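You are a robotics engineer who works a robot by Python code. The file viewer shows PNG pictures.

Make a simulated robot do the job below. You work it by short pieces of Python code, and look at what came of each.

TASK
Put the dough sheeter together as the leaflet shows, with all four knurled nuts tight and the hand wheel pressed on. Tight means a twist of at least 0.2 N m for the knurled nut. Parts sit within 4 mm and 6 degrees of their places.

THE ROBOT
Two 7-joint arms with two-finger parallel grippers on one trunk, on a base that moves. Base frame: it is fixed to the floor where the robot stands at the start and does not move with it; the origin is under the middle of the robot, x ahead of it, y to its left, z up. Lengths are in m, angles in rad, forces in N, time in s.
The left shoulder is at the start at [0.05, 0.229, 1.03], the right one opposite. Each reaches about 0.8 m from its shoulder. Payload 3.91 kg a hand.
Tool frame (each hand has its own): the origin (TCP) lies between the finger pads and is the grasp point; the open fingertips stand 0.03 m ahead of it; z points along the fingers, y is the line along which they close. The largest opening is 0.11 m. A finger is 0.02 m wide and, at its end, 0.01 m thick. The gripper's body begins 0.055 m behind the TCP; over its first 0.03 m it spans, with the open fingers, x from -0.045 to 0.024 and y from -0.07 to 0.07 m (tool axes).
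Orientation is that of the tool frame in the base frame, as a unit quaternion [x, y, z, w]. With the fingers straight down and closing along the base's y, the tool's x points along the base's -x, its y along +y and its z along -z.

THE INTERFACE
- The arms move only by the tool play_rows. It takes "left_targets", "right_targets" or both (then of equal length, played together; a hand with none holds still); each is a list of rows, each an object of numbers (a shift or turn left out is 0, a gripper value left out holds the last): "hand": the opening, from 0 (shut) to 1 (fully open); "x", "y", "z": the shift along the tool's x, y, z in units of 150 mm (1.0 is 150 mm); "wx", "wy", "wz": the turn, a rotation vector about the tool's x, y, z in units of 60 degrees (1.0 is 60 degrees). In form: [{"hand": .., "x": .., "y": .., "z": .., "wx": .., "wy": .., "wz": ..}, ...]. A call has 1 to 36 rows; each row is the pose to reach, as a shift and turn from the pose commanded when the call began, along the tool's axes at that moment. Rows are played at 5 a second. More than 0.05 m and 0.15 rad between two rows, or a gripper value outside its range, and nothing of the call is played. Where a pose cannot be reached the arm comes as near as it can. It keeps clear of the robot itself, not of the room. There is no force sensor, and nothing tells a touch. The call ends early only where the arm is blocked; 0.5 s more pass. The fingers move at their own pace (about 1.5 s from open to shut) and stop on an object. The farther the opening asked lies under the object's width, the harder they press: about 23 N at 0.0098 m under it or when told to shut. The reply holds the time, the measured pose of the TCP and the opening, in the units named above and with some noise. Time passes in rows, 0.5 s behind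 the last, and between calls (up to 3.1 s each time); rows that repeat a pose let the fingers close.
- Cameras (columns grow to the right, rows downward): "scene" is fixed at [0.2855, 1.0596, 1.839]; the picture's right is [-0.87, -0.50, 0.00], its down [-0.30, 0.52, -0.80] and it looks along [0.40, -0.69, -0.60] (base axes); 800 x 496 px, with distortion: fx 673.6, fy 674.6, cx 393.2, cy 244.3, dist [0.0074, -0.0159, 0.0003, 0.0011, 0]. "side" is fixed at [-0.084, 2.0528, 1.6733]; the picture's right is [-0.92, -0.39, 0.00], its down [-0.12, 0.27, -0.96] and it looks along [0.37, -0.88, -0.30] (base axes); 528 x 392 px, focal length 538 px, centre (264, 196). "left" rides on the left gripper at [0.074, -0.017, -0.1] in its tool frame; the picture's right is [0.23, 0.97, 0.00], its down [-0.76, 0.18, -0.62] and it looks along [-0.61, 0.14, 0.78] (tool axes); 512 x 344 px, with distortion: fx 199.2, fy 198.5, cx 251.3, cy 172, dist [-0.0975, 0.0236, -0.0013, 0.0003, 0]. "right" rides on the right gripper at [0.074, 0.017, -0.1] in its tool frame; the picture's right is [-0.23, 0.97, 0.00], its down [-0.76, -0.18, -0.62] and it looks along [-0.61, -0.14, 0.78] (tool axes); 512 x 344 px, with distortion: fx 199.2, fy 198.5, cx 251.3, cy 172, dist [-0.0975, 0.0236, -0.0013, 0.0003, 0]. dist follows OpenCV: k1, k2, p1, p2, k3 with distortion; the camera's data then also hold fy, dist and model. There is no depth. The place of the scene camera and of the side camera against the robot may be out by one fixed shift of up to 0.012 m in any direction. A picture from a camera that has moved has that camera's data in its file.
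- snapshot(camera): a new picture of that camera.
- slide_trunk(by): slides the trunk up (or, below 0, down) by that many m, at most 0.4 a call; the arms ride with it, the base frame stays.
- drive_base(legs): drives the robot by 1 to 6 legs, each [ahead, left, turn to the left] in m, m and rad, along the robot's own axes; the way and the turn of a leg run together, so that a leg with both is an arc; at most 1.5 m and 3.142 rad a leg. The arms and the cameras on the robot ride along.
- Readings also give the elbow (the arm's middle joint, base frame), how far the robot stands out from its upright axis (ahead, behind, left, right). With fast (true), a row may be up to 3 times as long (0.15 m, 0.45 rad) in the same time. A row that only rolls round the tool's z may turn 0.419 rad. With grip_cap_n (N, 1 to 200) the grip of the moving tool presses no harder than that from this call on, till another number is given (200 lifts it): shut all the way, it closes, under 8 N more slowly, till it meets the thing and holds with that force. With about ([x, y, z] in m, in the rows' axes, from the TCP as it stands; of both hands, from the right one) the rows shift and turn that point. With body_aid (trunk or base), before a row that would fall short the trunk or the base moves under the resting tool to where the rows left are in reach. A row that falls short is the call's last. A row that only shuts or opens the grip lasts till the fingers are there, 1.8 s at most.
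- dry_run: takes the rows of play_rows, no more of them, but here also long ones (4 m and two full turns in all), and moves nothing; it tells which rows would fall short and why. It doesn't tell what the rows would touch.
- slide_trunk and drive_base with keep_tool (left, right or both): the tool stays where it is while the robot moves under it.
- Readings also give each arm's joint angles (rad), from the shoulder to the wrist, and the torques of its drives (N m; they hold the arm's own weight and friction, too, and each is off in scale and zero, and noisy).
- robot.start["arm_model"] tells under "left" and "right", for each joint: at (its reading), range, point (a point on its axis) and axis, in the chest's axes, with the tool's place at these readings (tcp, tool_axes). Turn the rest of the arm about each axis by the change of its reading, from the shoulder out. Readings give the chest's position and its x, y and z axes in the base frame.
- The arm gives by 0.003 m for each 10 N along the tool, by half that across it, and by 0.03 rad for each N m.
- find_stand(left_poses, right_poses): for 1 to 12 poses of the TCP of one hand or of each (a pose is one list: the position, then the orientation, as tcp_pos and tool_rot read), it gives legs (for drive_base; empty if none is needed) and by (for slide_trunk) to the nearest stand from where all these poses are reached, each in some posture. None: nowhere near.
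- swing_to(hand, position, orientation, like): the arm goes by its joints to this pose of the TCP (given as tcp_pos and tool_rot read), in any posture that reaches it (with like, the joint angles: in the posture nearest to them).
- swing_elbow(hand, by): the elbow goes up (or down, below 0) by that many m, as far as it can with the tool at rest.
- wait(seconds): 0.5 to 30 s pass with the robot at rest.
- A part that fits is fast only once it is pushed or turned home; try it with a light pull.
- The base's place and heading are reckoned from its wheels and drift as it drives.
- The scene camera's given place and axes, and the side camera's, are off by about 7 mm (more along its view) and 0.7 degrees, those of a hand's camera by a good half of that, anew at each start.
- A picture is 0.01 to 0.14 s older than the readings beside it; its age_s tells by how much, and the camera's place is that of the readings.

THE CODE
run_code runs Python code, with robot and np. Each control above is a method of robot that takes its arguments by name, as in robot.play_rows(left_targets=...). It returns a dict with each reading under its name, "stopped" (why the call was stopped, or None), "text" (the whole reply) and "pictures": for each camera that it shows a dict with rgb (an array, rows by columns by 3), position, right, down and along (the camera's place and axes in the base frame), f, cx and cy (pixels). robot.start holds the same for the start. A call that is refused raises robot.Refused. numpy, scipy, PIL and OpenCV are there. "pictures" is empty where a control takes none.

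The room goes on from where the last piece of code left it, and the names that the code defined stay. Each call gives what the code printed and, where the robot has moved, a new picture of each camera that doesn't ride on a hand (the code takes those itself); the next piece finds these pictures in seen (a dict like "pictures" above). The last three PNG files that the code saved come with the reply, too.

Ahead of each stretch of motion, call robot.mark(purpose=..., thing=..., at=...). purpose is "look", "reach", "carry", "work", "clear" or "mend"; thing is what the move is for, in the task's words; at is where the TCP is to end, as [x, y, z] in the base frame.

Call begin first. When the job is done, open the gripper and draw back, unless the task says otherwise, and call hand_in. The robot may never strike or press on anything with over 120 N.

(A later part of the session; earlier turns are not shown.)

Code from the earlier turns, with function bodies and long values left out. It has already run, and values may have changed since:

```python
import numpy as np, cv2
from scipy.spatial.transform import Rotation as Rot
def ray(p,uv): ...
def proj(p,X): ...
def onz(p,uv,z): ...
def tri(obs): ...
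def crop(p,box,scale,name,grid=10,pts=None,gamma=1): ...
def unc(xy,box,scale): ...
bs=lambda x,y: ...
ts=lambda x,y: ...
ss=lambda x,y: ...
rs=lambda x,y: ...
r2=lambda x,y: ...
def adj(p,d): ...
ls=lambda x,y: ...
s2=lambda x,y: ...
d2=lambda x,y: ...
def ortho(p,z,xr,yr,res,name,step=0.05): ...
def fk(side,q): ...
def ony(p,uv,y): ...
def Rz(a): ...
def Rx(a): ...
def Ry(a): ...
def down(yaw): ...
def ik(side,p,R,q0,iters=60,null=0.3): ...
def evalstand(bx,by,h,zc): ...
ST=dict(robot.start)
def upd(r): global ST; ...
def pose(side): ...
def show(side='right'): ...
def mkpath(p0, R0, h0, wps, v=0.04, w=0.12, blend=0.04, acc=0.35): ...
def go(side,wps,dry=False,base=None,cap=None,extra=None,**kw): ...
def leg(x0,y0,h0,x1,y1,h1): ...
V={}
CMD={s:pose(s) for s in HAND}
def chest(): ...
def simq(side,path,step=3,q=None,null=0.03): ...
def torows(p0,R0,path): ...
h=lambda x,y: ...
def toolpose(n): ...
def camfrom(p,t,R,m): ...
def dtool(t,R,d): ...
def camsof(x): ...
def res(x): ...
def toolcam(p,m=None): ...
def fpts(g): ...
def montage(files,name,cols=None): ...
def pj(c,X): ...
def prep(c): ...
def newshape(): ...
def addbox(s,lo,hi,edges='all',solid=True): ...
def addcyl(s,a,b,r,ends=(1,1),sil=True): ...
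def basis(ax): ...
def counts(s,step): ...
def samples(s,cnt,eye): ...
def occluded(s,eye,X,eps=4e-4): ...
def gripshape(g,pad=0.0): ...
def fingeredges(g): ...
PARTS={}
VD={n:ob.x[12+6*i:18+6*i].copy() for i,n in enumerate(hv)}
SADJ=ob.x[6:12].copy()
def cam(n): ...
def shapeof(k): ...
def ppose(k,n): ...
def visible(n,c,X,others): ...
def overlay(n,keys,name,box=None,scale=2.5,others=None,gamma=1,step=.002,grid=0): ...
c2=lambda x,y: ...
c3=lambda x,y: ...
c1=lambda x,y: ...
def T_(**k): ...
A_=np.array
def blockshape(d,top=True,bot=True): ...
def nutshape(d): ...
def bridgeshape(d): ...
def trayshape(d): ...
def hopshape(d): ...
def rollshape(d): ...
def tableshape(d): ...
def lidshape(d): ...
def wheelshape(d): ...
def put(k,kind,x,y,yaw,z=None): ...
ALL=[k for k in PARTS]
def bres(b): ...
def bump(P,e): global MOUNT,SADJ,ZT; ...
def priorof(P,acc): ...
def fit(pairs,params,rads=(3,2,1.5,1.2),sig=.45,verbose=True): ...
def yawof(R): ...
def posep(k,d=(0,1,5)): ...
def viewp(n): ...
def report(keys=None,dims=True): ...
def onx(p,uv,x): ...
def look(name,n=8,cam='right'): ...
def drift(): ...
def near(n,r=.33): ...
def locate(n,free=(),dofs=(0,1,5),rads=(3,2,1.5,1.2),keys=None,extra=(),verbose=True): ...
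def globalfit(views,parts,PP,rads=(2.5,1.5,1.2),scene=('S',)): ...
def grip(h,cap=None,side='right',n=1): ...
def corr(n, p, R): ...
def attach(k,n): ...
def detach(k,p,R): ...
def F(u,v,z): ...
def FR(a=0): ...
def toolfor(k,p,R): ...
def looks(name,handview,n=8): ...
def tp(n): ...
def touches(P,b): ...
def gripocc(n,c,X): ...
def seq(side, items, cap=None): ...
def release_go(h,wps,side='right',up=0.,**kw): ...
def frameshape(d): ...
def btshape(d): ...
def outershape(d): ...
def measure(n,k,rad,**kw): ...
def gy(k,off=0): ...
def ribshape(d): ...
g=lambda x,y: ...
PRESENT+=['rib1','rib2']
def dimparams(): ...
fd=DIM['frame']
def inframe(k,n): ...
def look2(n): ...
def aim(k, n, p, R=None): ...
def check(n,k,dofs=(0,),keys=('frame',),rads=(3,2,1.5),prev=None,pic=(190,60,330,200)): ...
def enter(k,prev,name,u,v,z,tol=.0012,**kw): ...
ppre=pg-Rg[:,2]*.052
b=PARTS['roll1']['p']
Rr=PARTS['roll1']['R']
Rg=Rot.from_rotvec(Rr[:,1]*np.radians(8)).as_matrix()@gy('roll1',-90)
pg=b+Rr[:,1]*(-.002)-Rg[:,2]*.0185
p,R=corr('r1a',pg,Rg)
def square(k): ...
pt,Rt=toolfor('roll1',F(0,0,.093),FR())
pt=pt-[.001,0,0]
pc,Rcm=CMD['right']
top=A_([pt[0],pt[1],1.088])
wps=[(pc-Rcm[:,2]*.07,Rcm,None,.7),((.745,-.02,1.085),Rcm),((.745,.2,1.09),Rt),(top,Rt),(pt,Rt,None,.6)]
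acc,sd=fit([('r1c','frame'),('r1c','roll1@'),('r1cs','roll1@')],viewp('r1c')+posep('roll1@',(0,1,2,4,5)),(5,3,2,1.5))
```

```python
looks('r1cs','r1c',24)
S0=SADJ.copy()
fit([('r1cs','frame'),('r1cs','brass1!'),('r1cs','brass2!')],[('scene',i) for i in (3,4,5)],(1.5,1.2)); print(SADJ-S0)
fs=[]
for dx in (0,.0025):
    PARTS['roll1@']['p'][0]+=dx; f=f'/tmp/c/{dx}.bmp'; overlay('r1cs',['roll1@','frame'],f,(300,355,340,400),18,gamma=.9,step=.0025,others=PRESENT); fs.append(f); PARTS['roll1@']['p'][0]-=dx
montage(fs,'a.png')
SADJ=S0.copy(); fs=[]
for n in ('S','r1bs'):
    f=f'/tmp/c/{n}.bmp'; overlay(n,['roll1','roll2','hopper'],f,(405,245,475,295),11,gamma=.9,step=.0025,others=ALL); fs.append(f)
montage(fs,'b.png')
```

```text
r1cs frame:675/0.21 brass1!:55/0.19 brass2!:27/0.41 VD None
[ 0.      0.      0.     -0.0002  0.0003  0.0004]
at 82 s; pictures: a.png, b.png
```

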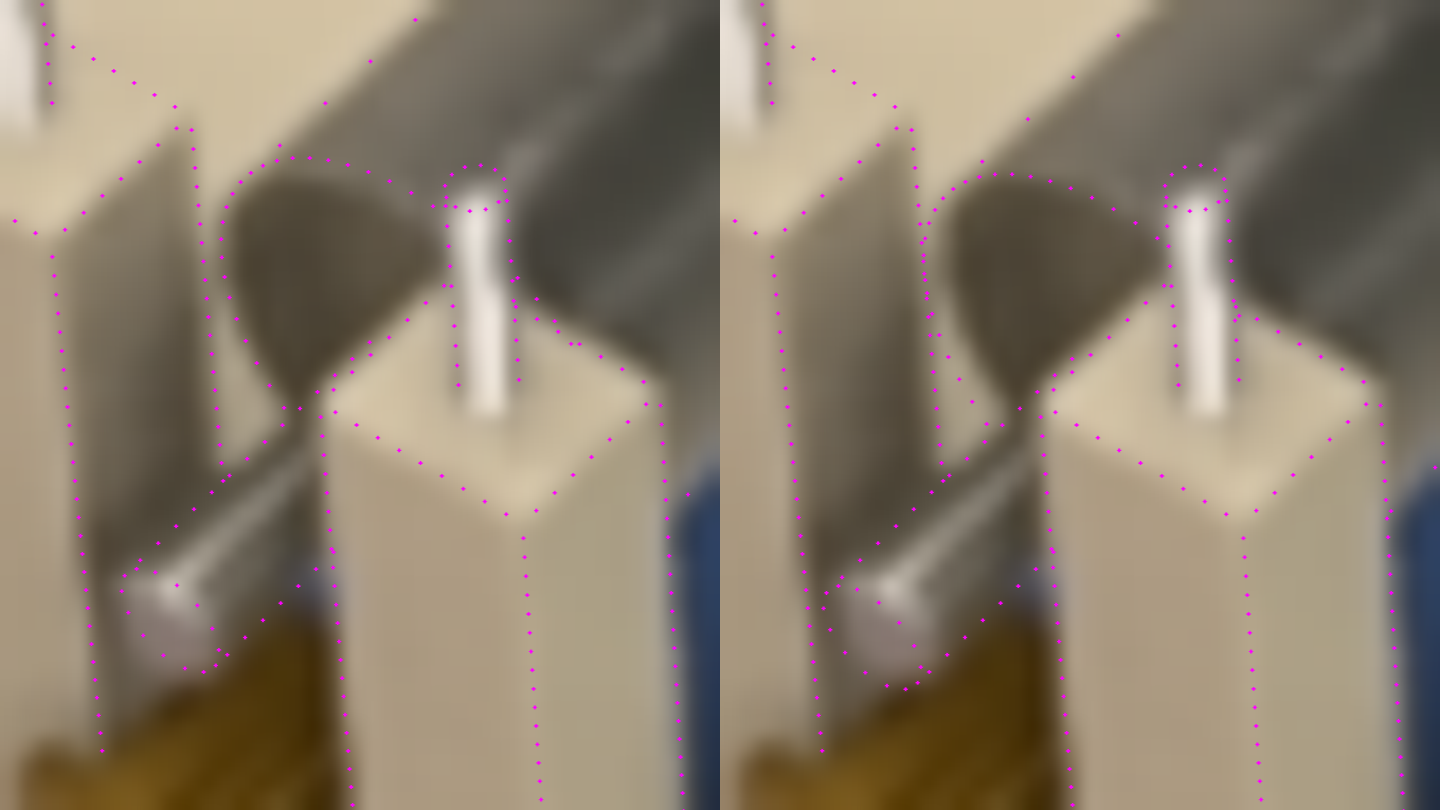

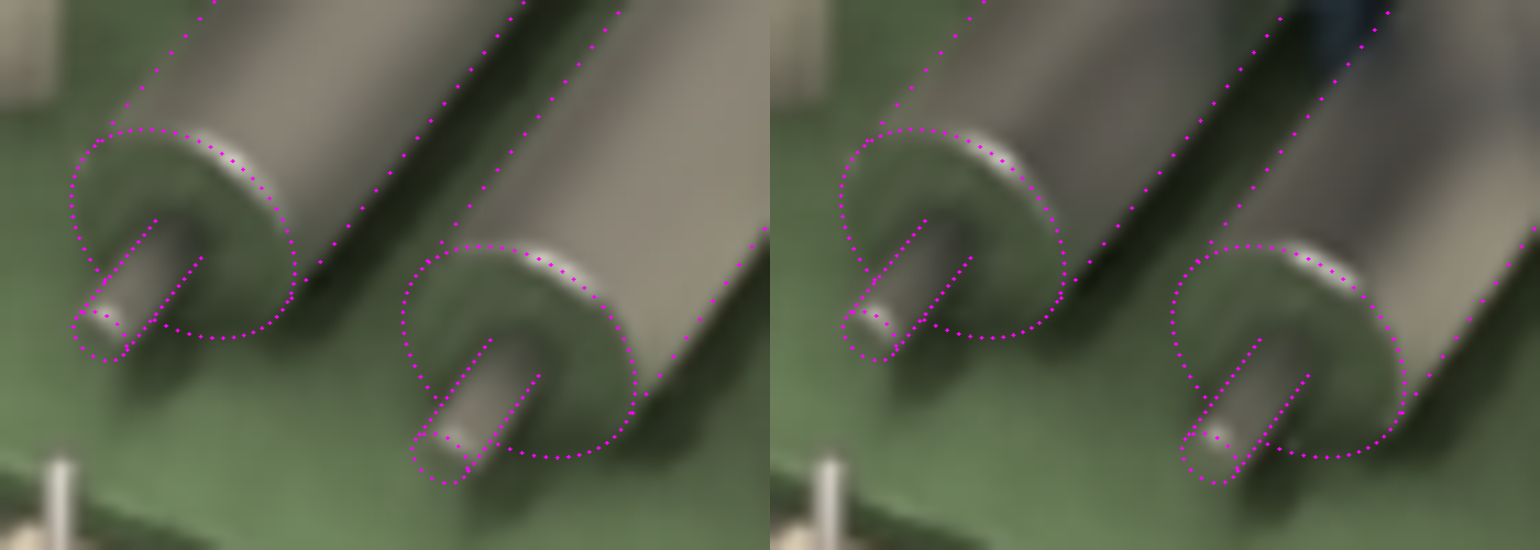

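```python
PARTS['roll1@']['p'][0]+=.0008
e,Rb=inframe('roll1@','r1c'); Rw=FR()
pa,Ra_=aim('roll1@','r1c',F(0,0,.086),Rz(-np.radians(.25))@Rb); pb,_=aim('roll1@','r1c',F(0,0,.0545),Rz(-np.radians(.25))@Rb)
go('right',[(pa,Ra_),(pb,Ra_)],v=.007,blend=.003); show(); drift()
look2('r1d'); looks('r1ds','r1d',16); VD['r1d']=VD['r1c'].copy()
acc,sd=fit([('r1d','frame'),('r1d','roll1@')],viewp('r1d')+posep('roll1@',(2,4)),(4,2,1.5)); print(acc)
inframe('roll1@','r1d'); overlay('r1ds',PRESENT,'b.png',(280,280,430,430),7.5,gamma=.9,step=.003)
```

```text
roll1@ in frame mm [ 0.06 -1.79 91.16] yaw,pitch,roll deg [ 0.31  0.1  -0.01]
t 84.2 right [0.7389 0.3515 0.9472] x [ 0.113   0.9936 -0.0028] z [-0.0002 -0.0028 -1.    ] gap 0.0496 
  q [1.593, 0.213, -1.602, 1.574, -1.55, 1.546, 0.346] tau [21.69, 0.33, 6.37, -0.37, 0.03, 0.06, 0.25] elbow [0.783, 0.054, 1.1452] chest [0.3471, 0.1525, 1.1382]
reading-cmd mm [-1.7 -1.2  0.5] mrad [-1.9  0.1  0.3]
r1d frame:267/0.24 roll1@:36/0.07 VD [ 0.0008 -0.0003 -0.0005  0.0041  0.0028 -0.0027]
[-0.0003 -0.0002  0.0003  0.0007  0.0014 -0.0046 -0.0012 -0.0102]
roll1@ in frame mm [-0.3  -0.19 56.04] yaw,pitch,roll deg [-0.2   0.19 -0.56]
at 84 s; pictures: scene, side, b.png
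```

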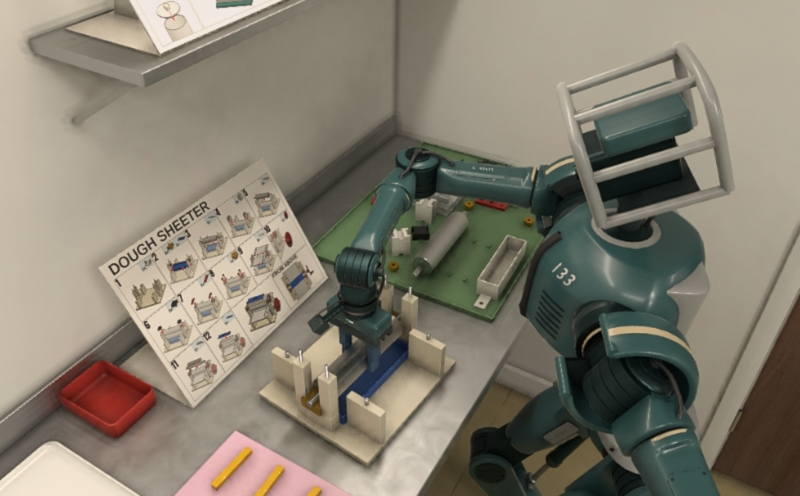

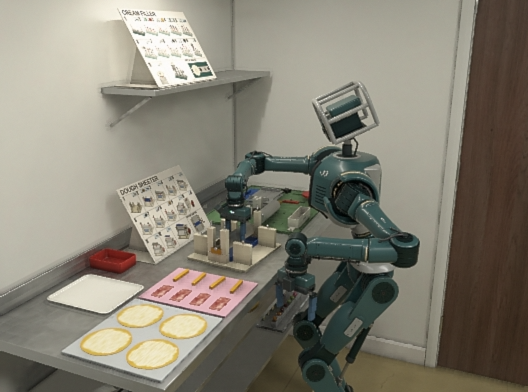

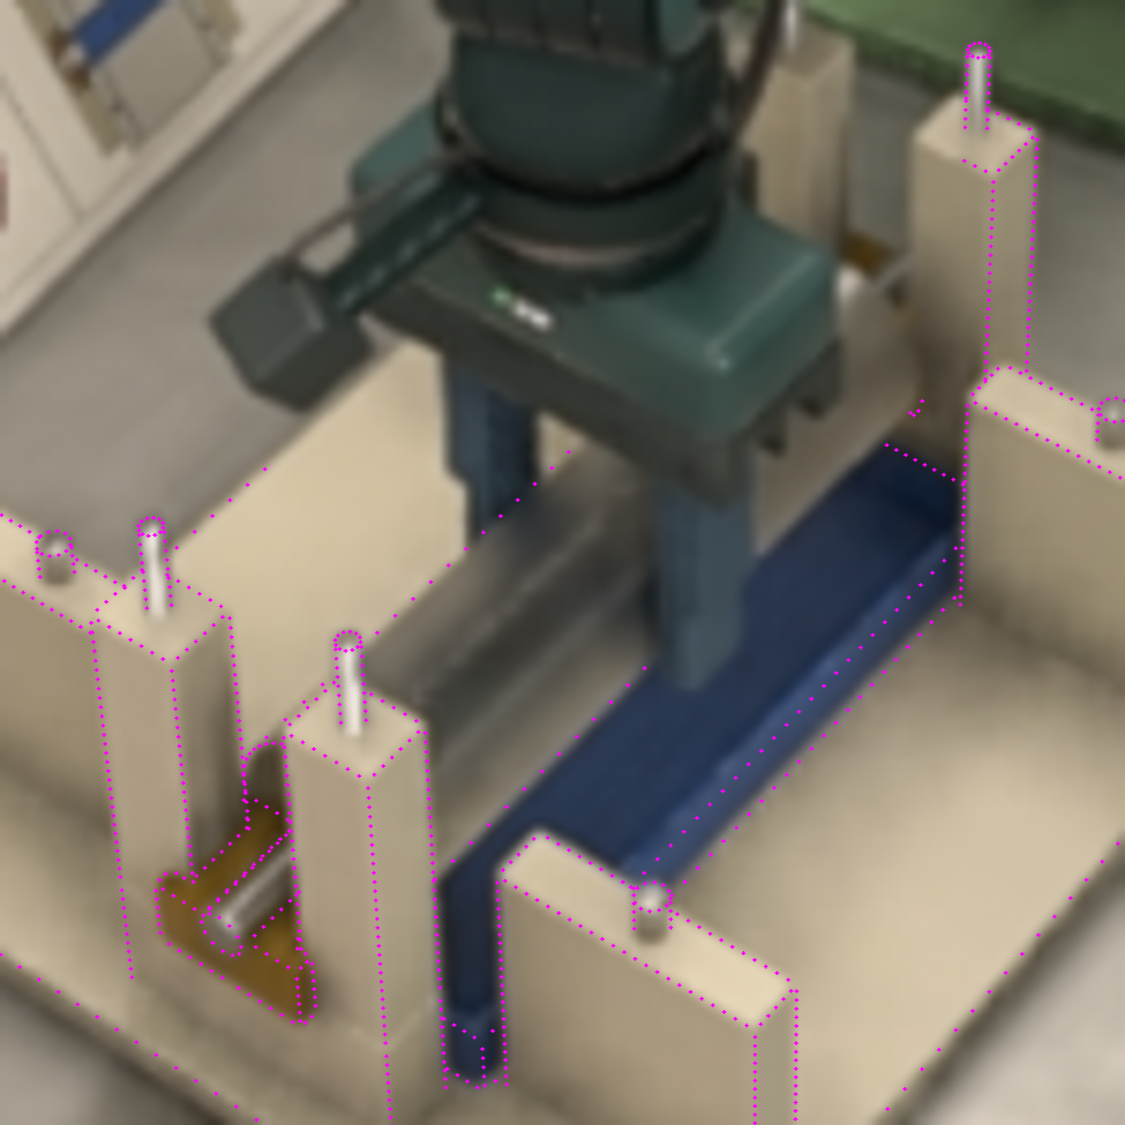

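```python
pc,Rcm=CMD['right']
robot.mark(purpose='clear',thing='lower roller',at=[float(pc[0]),float(pc[1]),1.07])
release_go(.58,[(pc+[0,0,.07],Rcm),(pc+[.005,-.01,.125],Rcm,.5)],up=-.0015); drift()
detach('roll1',F(0,0,.0542),FR())
look2('r1e'); looks('r1es','r1e',12); locate('r1e',keys=['frame','brass1!','brass2!'])
fit([('r1e','roll1!'),('r1es','roll1!')],posep('roll1!',(0,1,2,3,5)),(2,1.5)); inframe('roll1!','r1e'); overlay('r1e',PRESENT,'a.png',(100,0,400,240),4.5,step=.003)
b=PARTS['white1']['p']; Rg=gy('white1',-180); pg=b+[0,0,.052-.014+.03]
robot.mark(purpose='reach',thing='white spacer block',at=[float(a) for a in pg])
go('right',[((.80,.14,1.07),Rz(-.5)@Rcm,.42),(pg+[0,0,.09],Rg,.39),(pg+[0,0,.035],Rg,.39,.7)],blend=.05); show(); drift()
look2('wh1a'); locate('wh1a',free=['white1'],keys=['white1','white2','black1','roll2','hopper','nutA','nutB','nutC','nutD','bridge1']); report(['white1'],False); overlay('wh1a',PRESENT,'b.png',(0,0,512,260),2.9,gamma=.8,step=.003)
```

```text
reading-cmd mm [-2.3 -1.2 -1.9] mrad [2.4 1.2 3.1]
r1e frame:518/0.20 brass2!:25/0.26 VD [ 0.0005 -0.0014 -0.0011  0.0035 -0.0019 -0.0014]
r1e roll1!:127/0.17 VD [ 0.0005 -0.0014 -0.0011  0.0035 -0.0019 -0.0014]
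r1es roll1!:106/0.21 VD None
roll1! in frame mm [-0.4   0.83 54.64] yaw,pitch,roll deg [-0.28 -0.02 -0.23]
t 90.6 right [ 0.8636 -0.0233  0.9684] x [ 0.7534  0.6575 -0.0012] z [-0.0026  0.0012 -1.    ] gap 0.0433 
  q [1.576, 1.365, -1.52, 1.95, -1.546, 1.621, 0.311] tau [8.9, -0.7, 3.68, -0.38, -0.09, 0.03, 0.31] elbow [0.6936, -0.2709, 1.1419] chest [0.3458, 0.1511, 1.1423]
reading-cmd mm [-1.   0.  -1.2] mrad [1.2 2.6 5.4]
wh1a white1:237/0.15 white2:144/0.16 black1:34/0.24 roll2:85/0.35 hopper:51/0.17 nutA:70/0.18 nutB:67/0.12 VD [ 0.0004  0.0002 -0.001   0.0002 -0.0004  0.0019]
  white1 [ 0.8644 -0.0231  0.8666] yaw 40.48
at 91 s; pictures: scene, side, a.png, b.png
```

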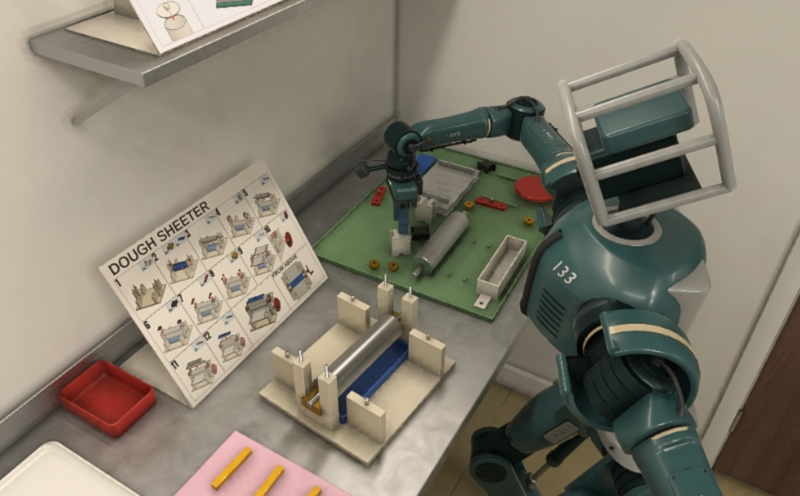

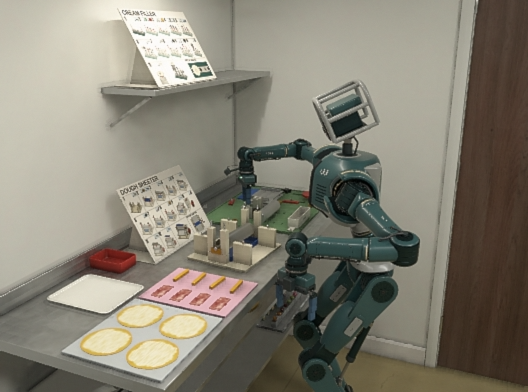

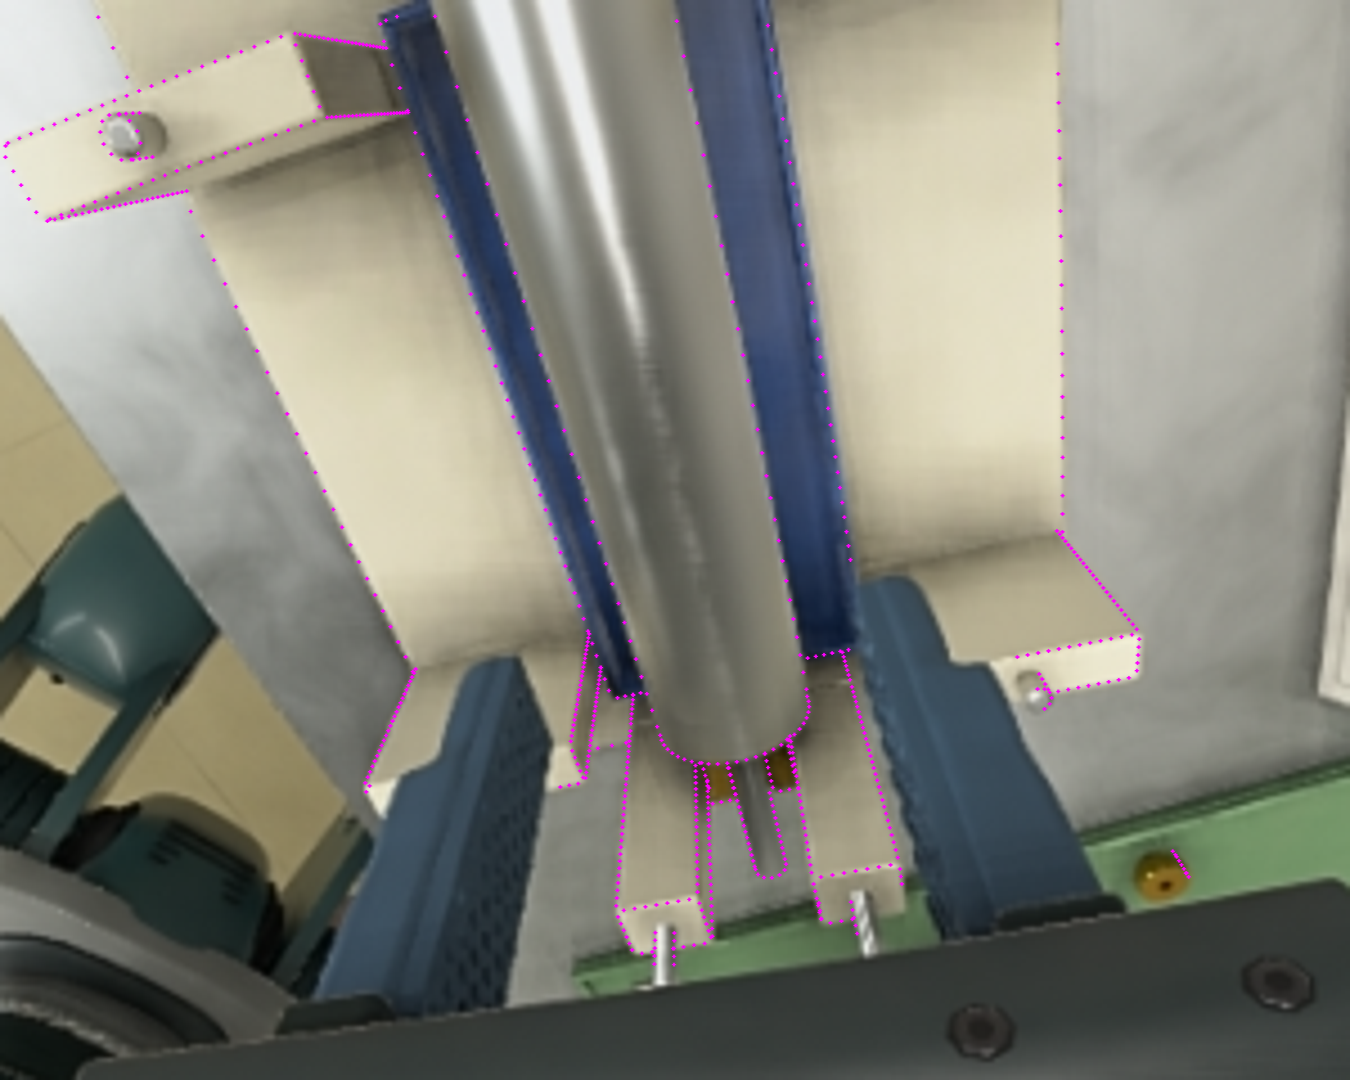

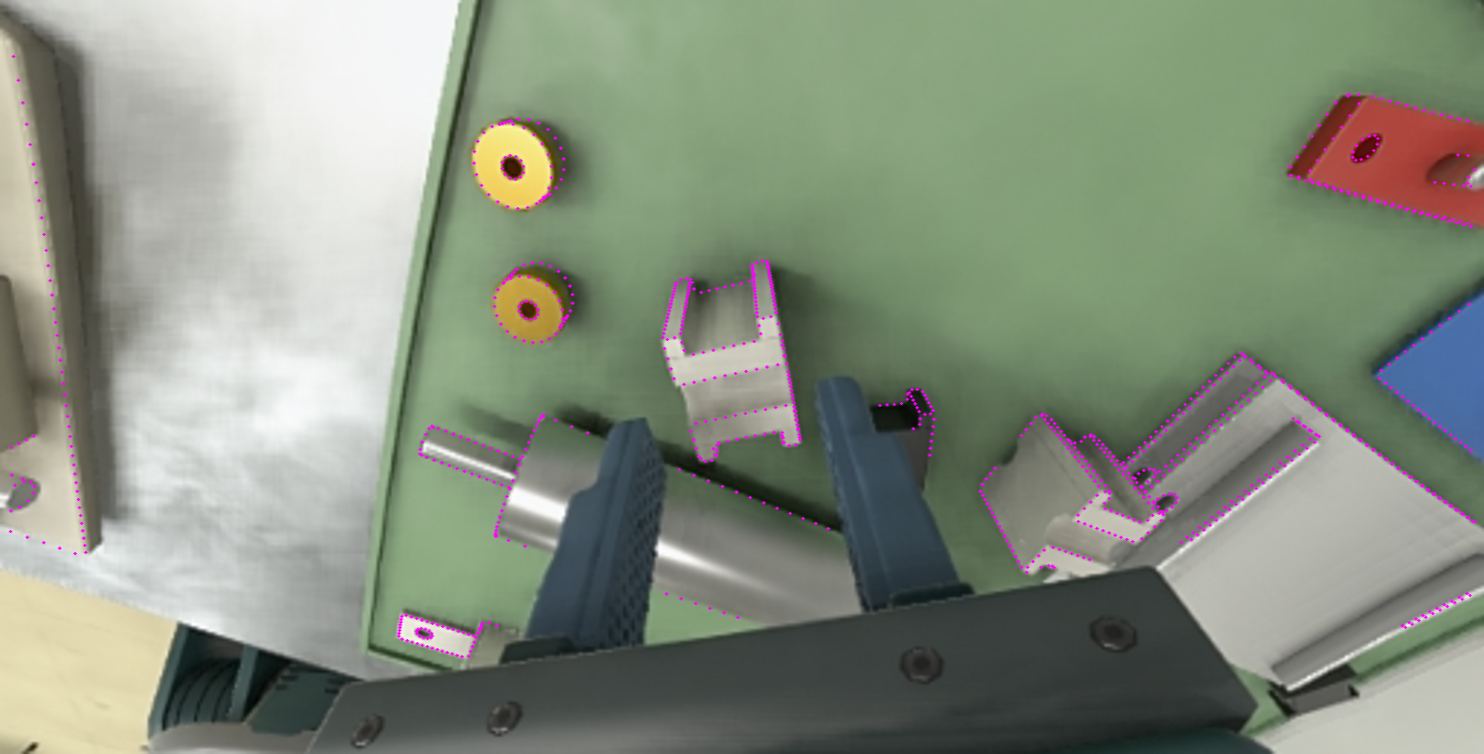

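```python
def pick(k,pre,name,pg,Rg,keys,dofs=(0,1,5),v=.02,cap=None):
    p,R=corr(pre,pg,Rg); go('right',[(p,R)],v=v,extra=[0.],cap=cap); drift(); print('gap',ST['right_finger_gap'])
    look2(name); locate(name,free=[k],dofs=dofs,keys=keys); report([k],False); attach(k,name)
b=PARTS['white1']['p']; pick('white1','wh1a','wh1b',b+[0,0,.068],gy('white1',-180),['white1','white2','black1','roll2','nutA','nutB','bridge2'])
FF=A_([.0022,-.0012,-.0004])
pt,Rt=toolfor('white1',F(0,fd['vp']+.0003,fd['hp']+.004),FR()); pt=pt-FF; pc,Rcm=CMD['right']
robot.mark(purpose='carry',thing='white spacer block',at=[float(pt[0]),float(pt[1]),0.995])
wps=[(pc+[0,0,.07],Rcm),((.82,.10,1.105),Rz(-.4)@Rcm),(pt+[0,-.08,.038],Rt),(pt+[0,0,.036],Rt,None,.8),(pt,Rt,None,.4)]
go('right',wps,blend=.05); show(); drift()
check('wh1c','white1@',dofs=(0,1,2,3,4),rads=(4,3,2,1.5),pic=(180,30,340,200)); print(PARTS['white1@']['p'])
```

```text
reading-cmd mm [-1.   0.5  0.7] mrad [1.4 2.1 3.9]
gap 0.0317
wh1b white1:227/0.18 white2:78/0.18 black1:56/0.27 roll2:80/0.29 nutA:80/0.20 nutB:79/0.13 bridge2:32/0.23 VD [0.0012 0.0003 0.     0.0007 0.0029 0.0002]
  white1 [ 0.8646 -0.0233  0.8666] yaw 40.64
white1 in tool [-0.0005 -0.      0.0691] [ 3.1391 -0.0068 -0.0035]
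t 96.9 right [0.7517 0.4709 1.0707] x [ 0.9935 -0.1139 -0.0039] z [-0.0041 -0.0018 -1.    ] gap 0.0318 
  q [1.838, -0.264, -1.583, 0.754, -1.33, 1.703, 1.585] tau [16.69, 2.99, 2.29, -1.77, -0.11, -0.03, 0.33] elbow [0.7042, 0.1782, 1.2177] chest [0.3473, 0.1512, 1.1398]
reading-cmd mm [-1.2  0.3 -0.8] mrad [-4.5  2.1 -0.7]
wh1c frame:543/0.25 white1@:231/0.19 VD [ 0.0025 -0.001  -0.0002 -0.0037  0.0024 -0.0021]
white1@ in frame mm [  0.19 118.14 129.66] yaw,pitch,roll deg [-0.12  0.   -0.27]
[-0.0005  0.0001  0.0692]
at 97 s; pictures: scene, side, b.png
```

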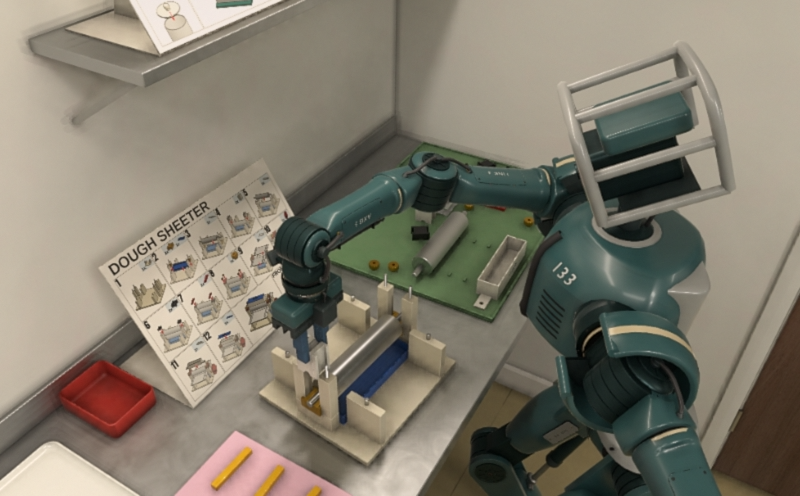

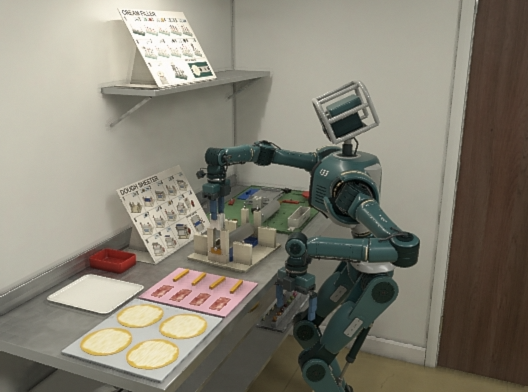

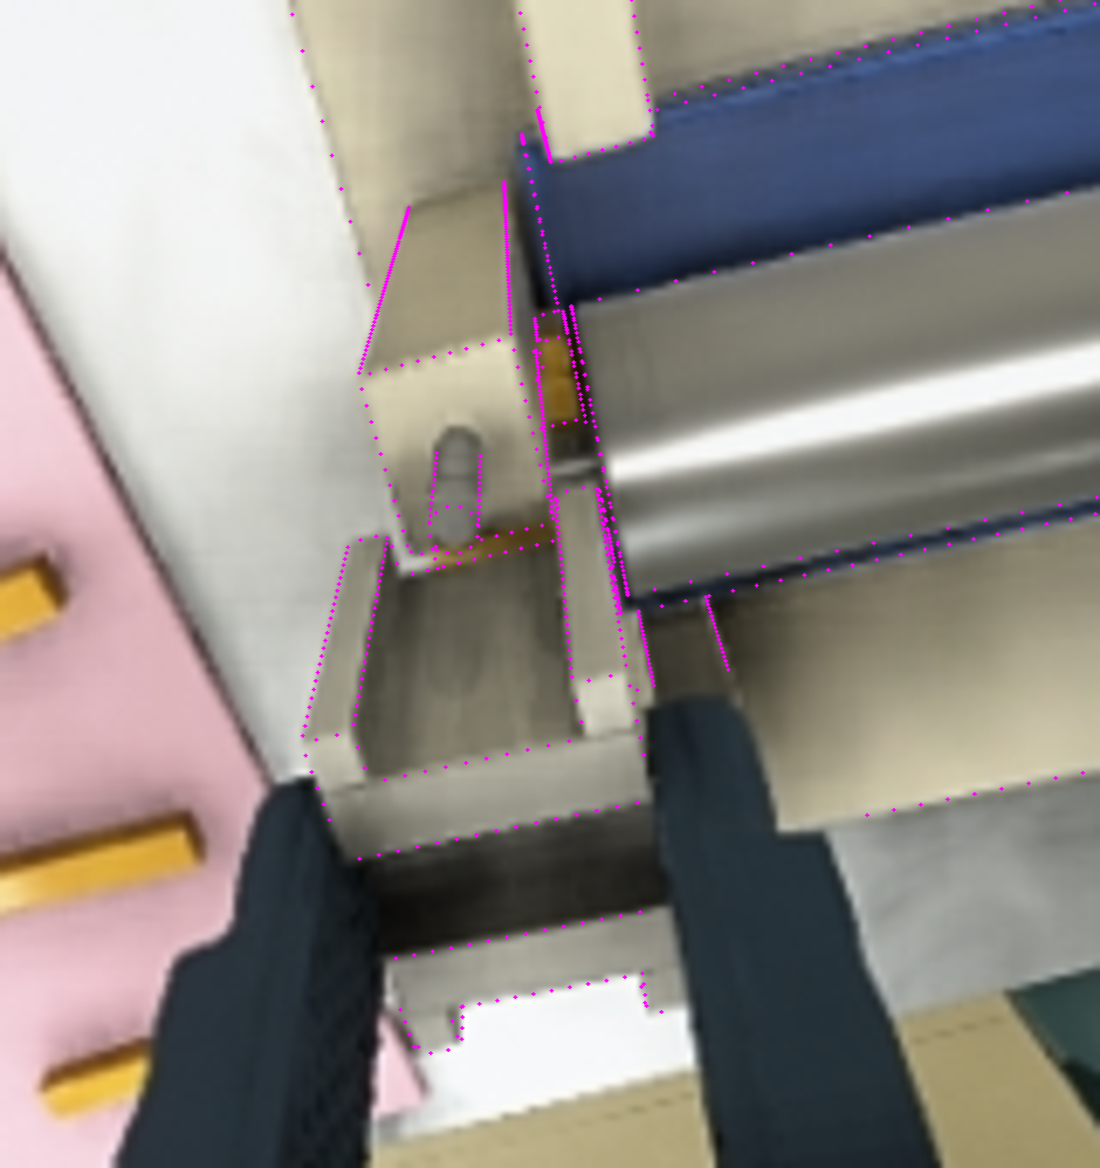

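```python
if enter('white1@','wh1c','wh1d',0,fd['vp']+.0002,fd['hp']-.006,pic=None):
    pa,Ra_=aim('white1@','wh1d',F(-.0002,fd['vp']+.0001,.085)); pb,_=aim('white1@','wh1d',F(-.0003,fd['vp']+.0001,.055))
    go('right',[(pa,Ra_),(pb,Ra_,None,.6)],v=.012); drift(); print(ST['right_joint torques'])
    check('wh1e','white1@',prev='wh1d',dofs=(0,2),pic=(180,30,340,200)); print(PARTS['white1@']['p'])
```

```text
reading-cmd mm [-1.9  0.3  1. ] mrad [-6.5  2.3 -0.7]
wh1d frame:535/0.27 white1@:218/0.20 VD [ 0.0024 -0.0007  0.0001 -0.004   0.0028 -0.0018]
white1@ in frame mm [ -0.15 118.5  119.86] yaw,pitch,roll deg [-0.1   0.02 -0.3 ]
entered [-0.0005  0.0001  0.0691]
reading-cmd mm [-1.4  0.6  1.8] mrad [-2.6  0.  -0.7]
[15.15, 1.16, 1.84, -1.14, -0.04, 0.0, 0.33]
wh1e frame:487/0.30 white1@:135/0.32 VD [ 0.0025 -0.0009  0.0011 -0.0033 -0.     -0.002 ]
white1@ in frame mm [  0.12 117.92  56.14] yaw,pitch,roll deg [-0.11 -0.14 -0.24]
[-0.0004  0.0001  0.0689]
at 101 s; pictures: scene, side, b.png
```

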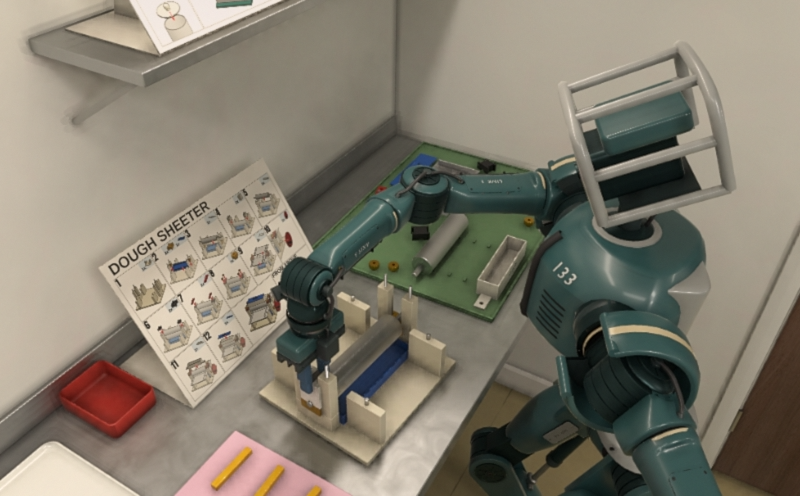

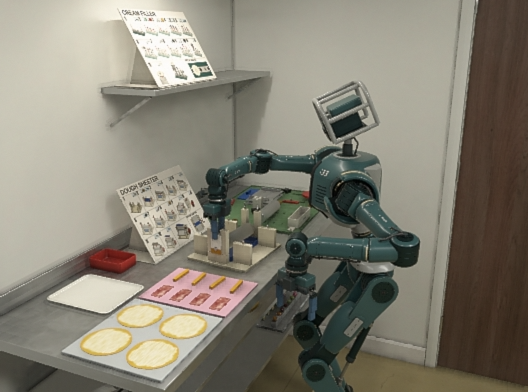

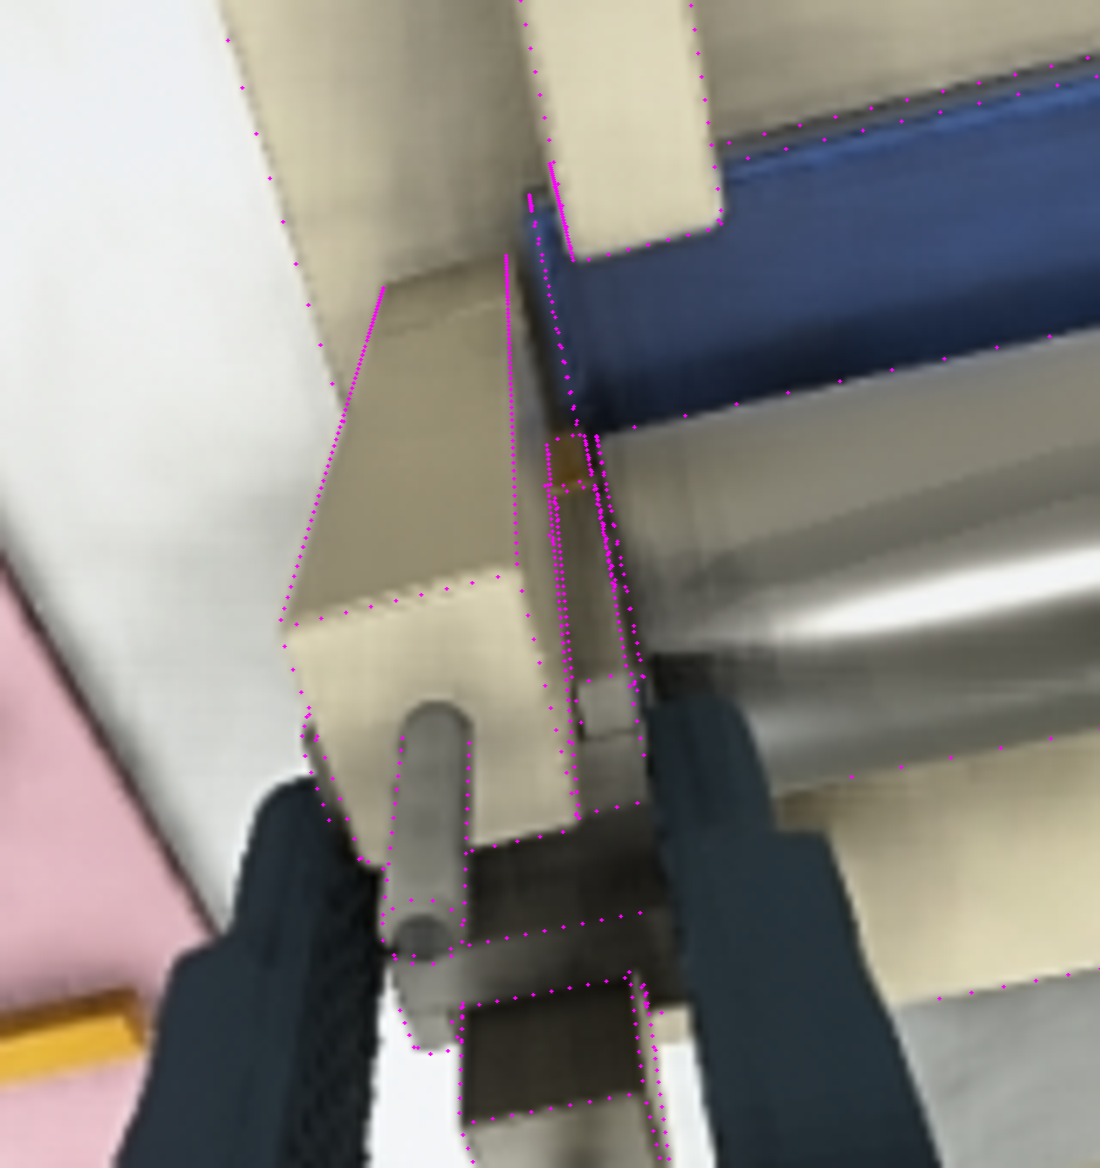

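```python
pc,Rcm=CMD['right']; robot.mark(purpose='clear',thing='white spacer block',at=[float(pc[0]),float(pc[1]),1.07])
release_go(.39,[(pc+[0,0,.075],Rcm)],v=.035)
detach('white1',F(0,.118,.0557),FR())
b=PARTS['white2']['p']; Rg=gy('white2',-180); pg=b+[0,0,.068]
robot.mark(purpose='reach',thing='white spacer block',at=[float(a) for a in pg])
go('right',[((.78,.2,1.075),Rcm),(pg+[-.01,.06,.085],Rg,.39),(pg+[0,0,.035],Rg,.39,.7)],blend=.06); show(); drift()
look2('wh2a'); locate('wh2a',free=['white2'],keys=['white2','black1','roll2','hopper','nutA','nutB','nutC','nutD','bridge1','rib1']); report(['white2'],False); overlay('wh2a',PRESENT,'a.png',(0,0,512,260),2.9,gamma=.8,step=.003)
```

```text
t 107.3 right [ 0.8729 -0.1683  0.9697] x [0.9937 0.1119 0.0002] z [-0.0002  0.004  -1.    ] gap 0.0428 
  q [1.644, 1.669, -1.564, 1.82, -1.555, 1.649, 0.485] tau [5.3, -1.02, 3.93, 0.15, -0.08, -0.08, 0.22] elbow [0.6129, -0.3193, 1.1348] chest [0.347, 0.1511, 1.1366]
reading-cmd mm [ 0.8 -0.1  0.1] mrad [4.  0.2 5.3]
wh2a white2:233/0.21 black1:103/0.22 roll2:152/0.22 nutA:54/0.25 nutB:53/0.26 nutC:60/0.16 bridge1:108/0.13 rib1:37/0.06 VD [ 0.0008 -0.0004 -0.0003  0.0046  0.0037 -0.0004]
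  white2 [ 0.8724 -0.1683  0.8666] yaw 5.78
at 107 s; pictures: scene, side, a.png
```

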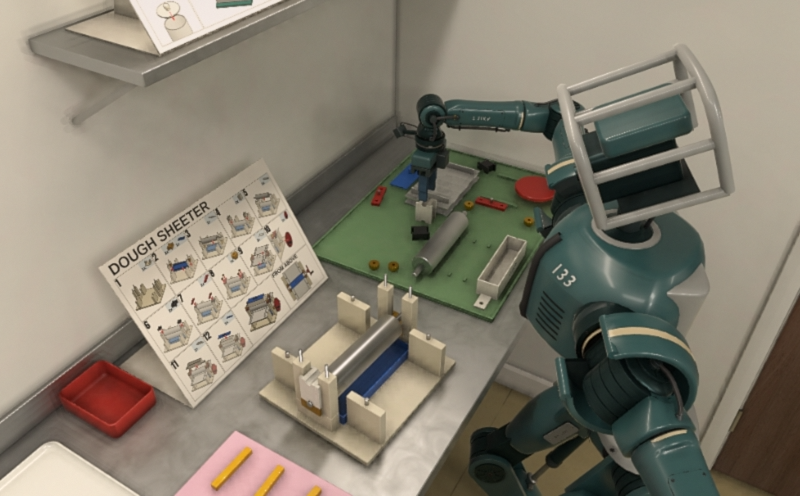

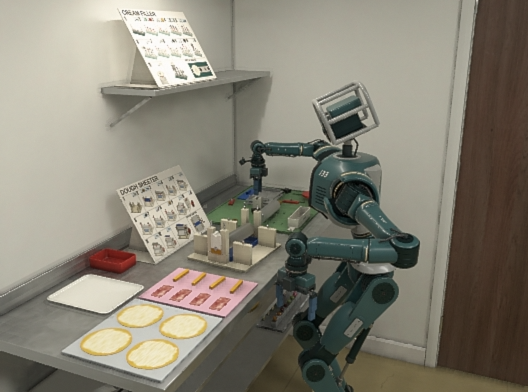

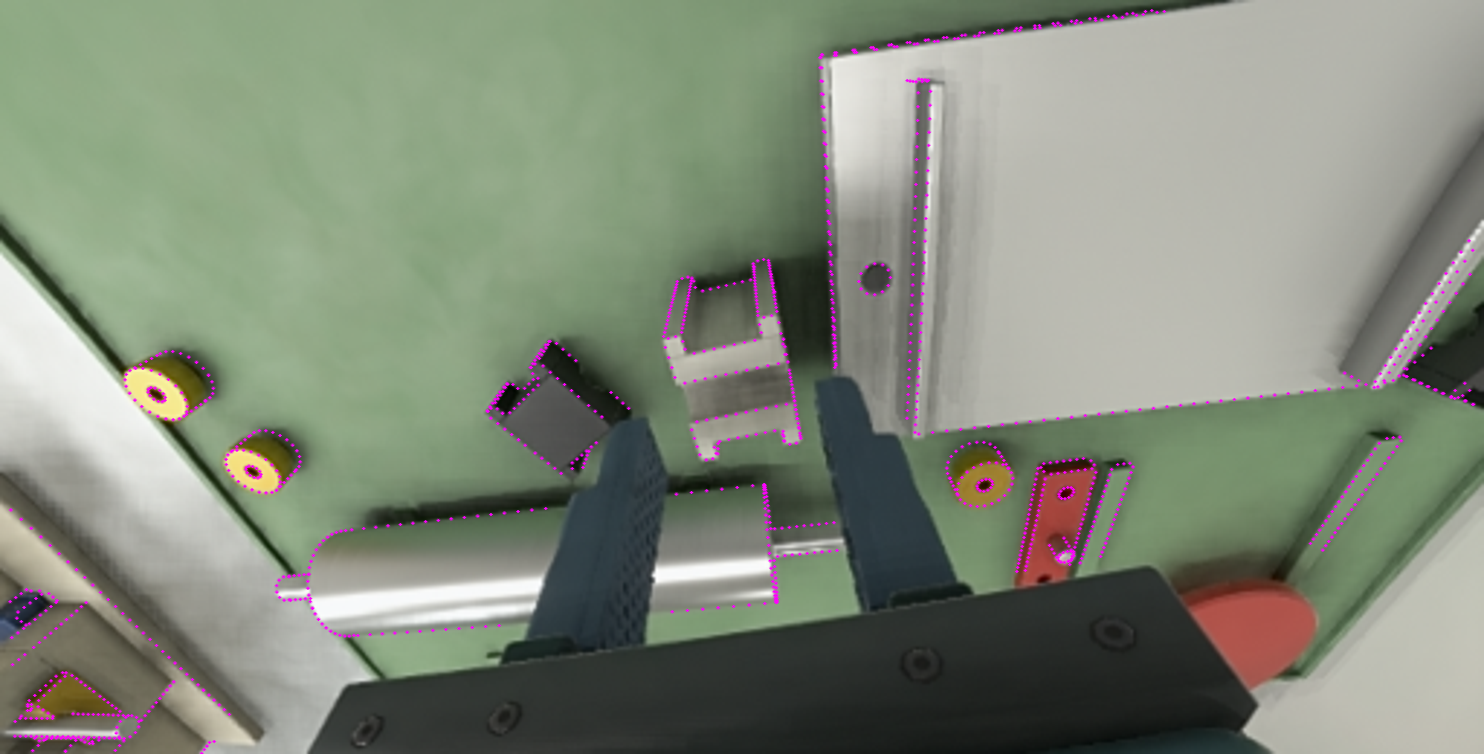

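```python
b=PARTS['white2']['p']; pick('white2','wh2a','wh2b',b+[0,0,.0685],gy('white2',-180),['white2','black1','roll2','nutA','nutB','nutC','bridge1'])
FFR=A_([.002,-.0009,-.0004])
pt,Rt=toolfor('white2',F(0,-fd['vp'],fd['hp']+.004),FR()); pt=pt-FFR; pc,Rcm=CMD['right']
robot.mark(purpose='carry',thing='white spacer block',at=[float(pt[0]),float(pt[1]),0.995])
wps=[(pc+[0,0,.06],Rcm),((.81,-.02,1.09),Rt),(pt+[0.005,-.07,.038],Rt),(pt+[0,0,.036],Rt,None,.8),(pt,Rt,None,.4)]
go('right',wps,blend=.05); show(); drift()
e,Rb=check('wh2c','white2@',dofs=(0,1,2,3,4),rads=(4,3,2,1.5),pic=(180,30,340,200)); print(PARTS['white2@']['p'])
```

```text
reading-cmd mm [-1.  -0.1 -0.8] mrad [ 0.9 -2.5  0.8]
gap 0.0318
wh2b white2:226/0.17 black1:126/0.28 roll2:80/0.18 nutA:58/0.34 nutB:57/0.20 nutC:59/0.15 bridge1:55/0.08 VD [ 0.0005 -0.0002 -0.0012  0.0012  0.0045 -0.0028]
  white2 [ 0.8726 -0.1679  0.8666] yaw 5.84
white2 in tool [ 0.0006 -0.0003  0.0677] [-3.1383  0.0056  0.0019]
t 113.3 right [0.7253 0.2353 1.0697] x [ 0.9937 -0.1119 -0.0038] z [-0.0042 -0.0038 -1.    ] gap 0.0318 
  q [1.892, 0.557, -1.538, 1.937, -1.239, 1.662, 1.951] tau [13.49, 0.24, 4.29, -2.85, -0.03, 0.05, 0.25] elbow [0.7861, -0.0609, 1.225] chest [0.3461, 0.1511, 1.1385]
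reading-cmd mm [-0.8 -0.4 -0.4] mrad [-0.6  2.7  0.5]
wh2c frame:732/0.22 white2@:230/0.17 VD [ 0.0018 -0.0007 -0.0007  0.0004  0.0008  0.0015]
white2@ in frame mm [  -0.25 -117.78  129.03] yaw,pitch,roll deg [ 0.09 -0.08  0.02]
[ 0.0007 -0.0003  0.0679]
at 113 s; pictures: scene, side, b.png
```

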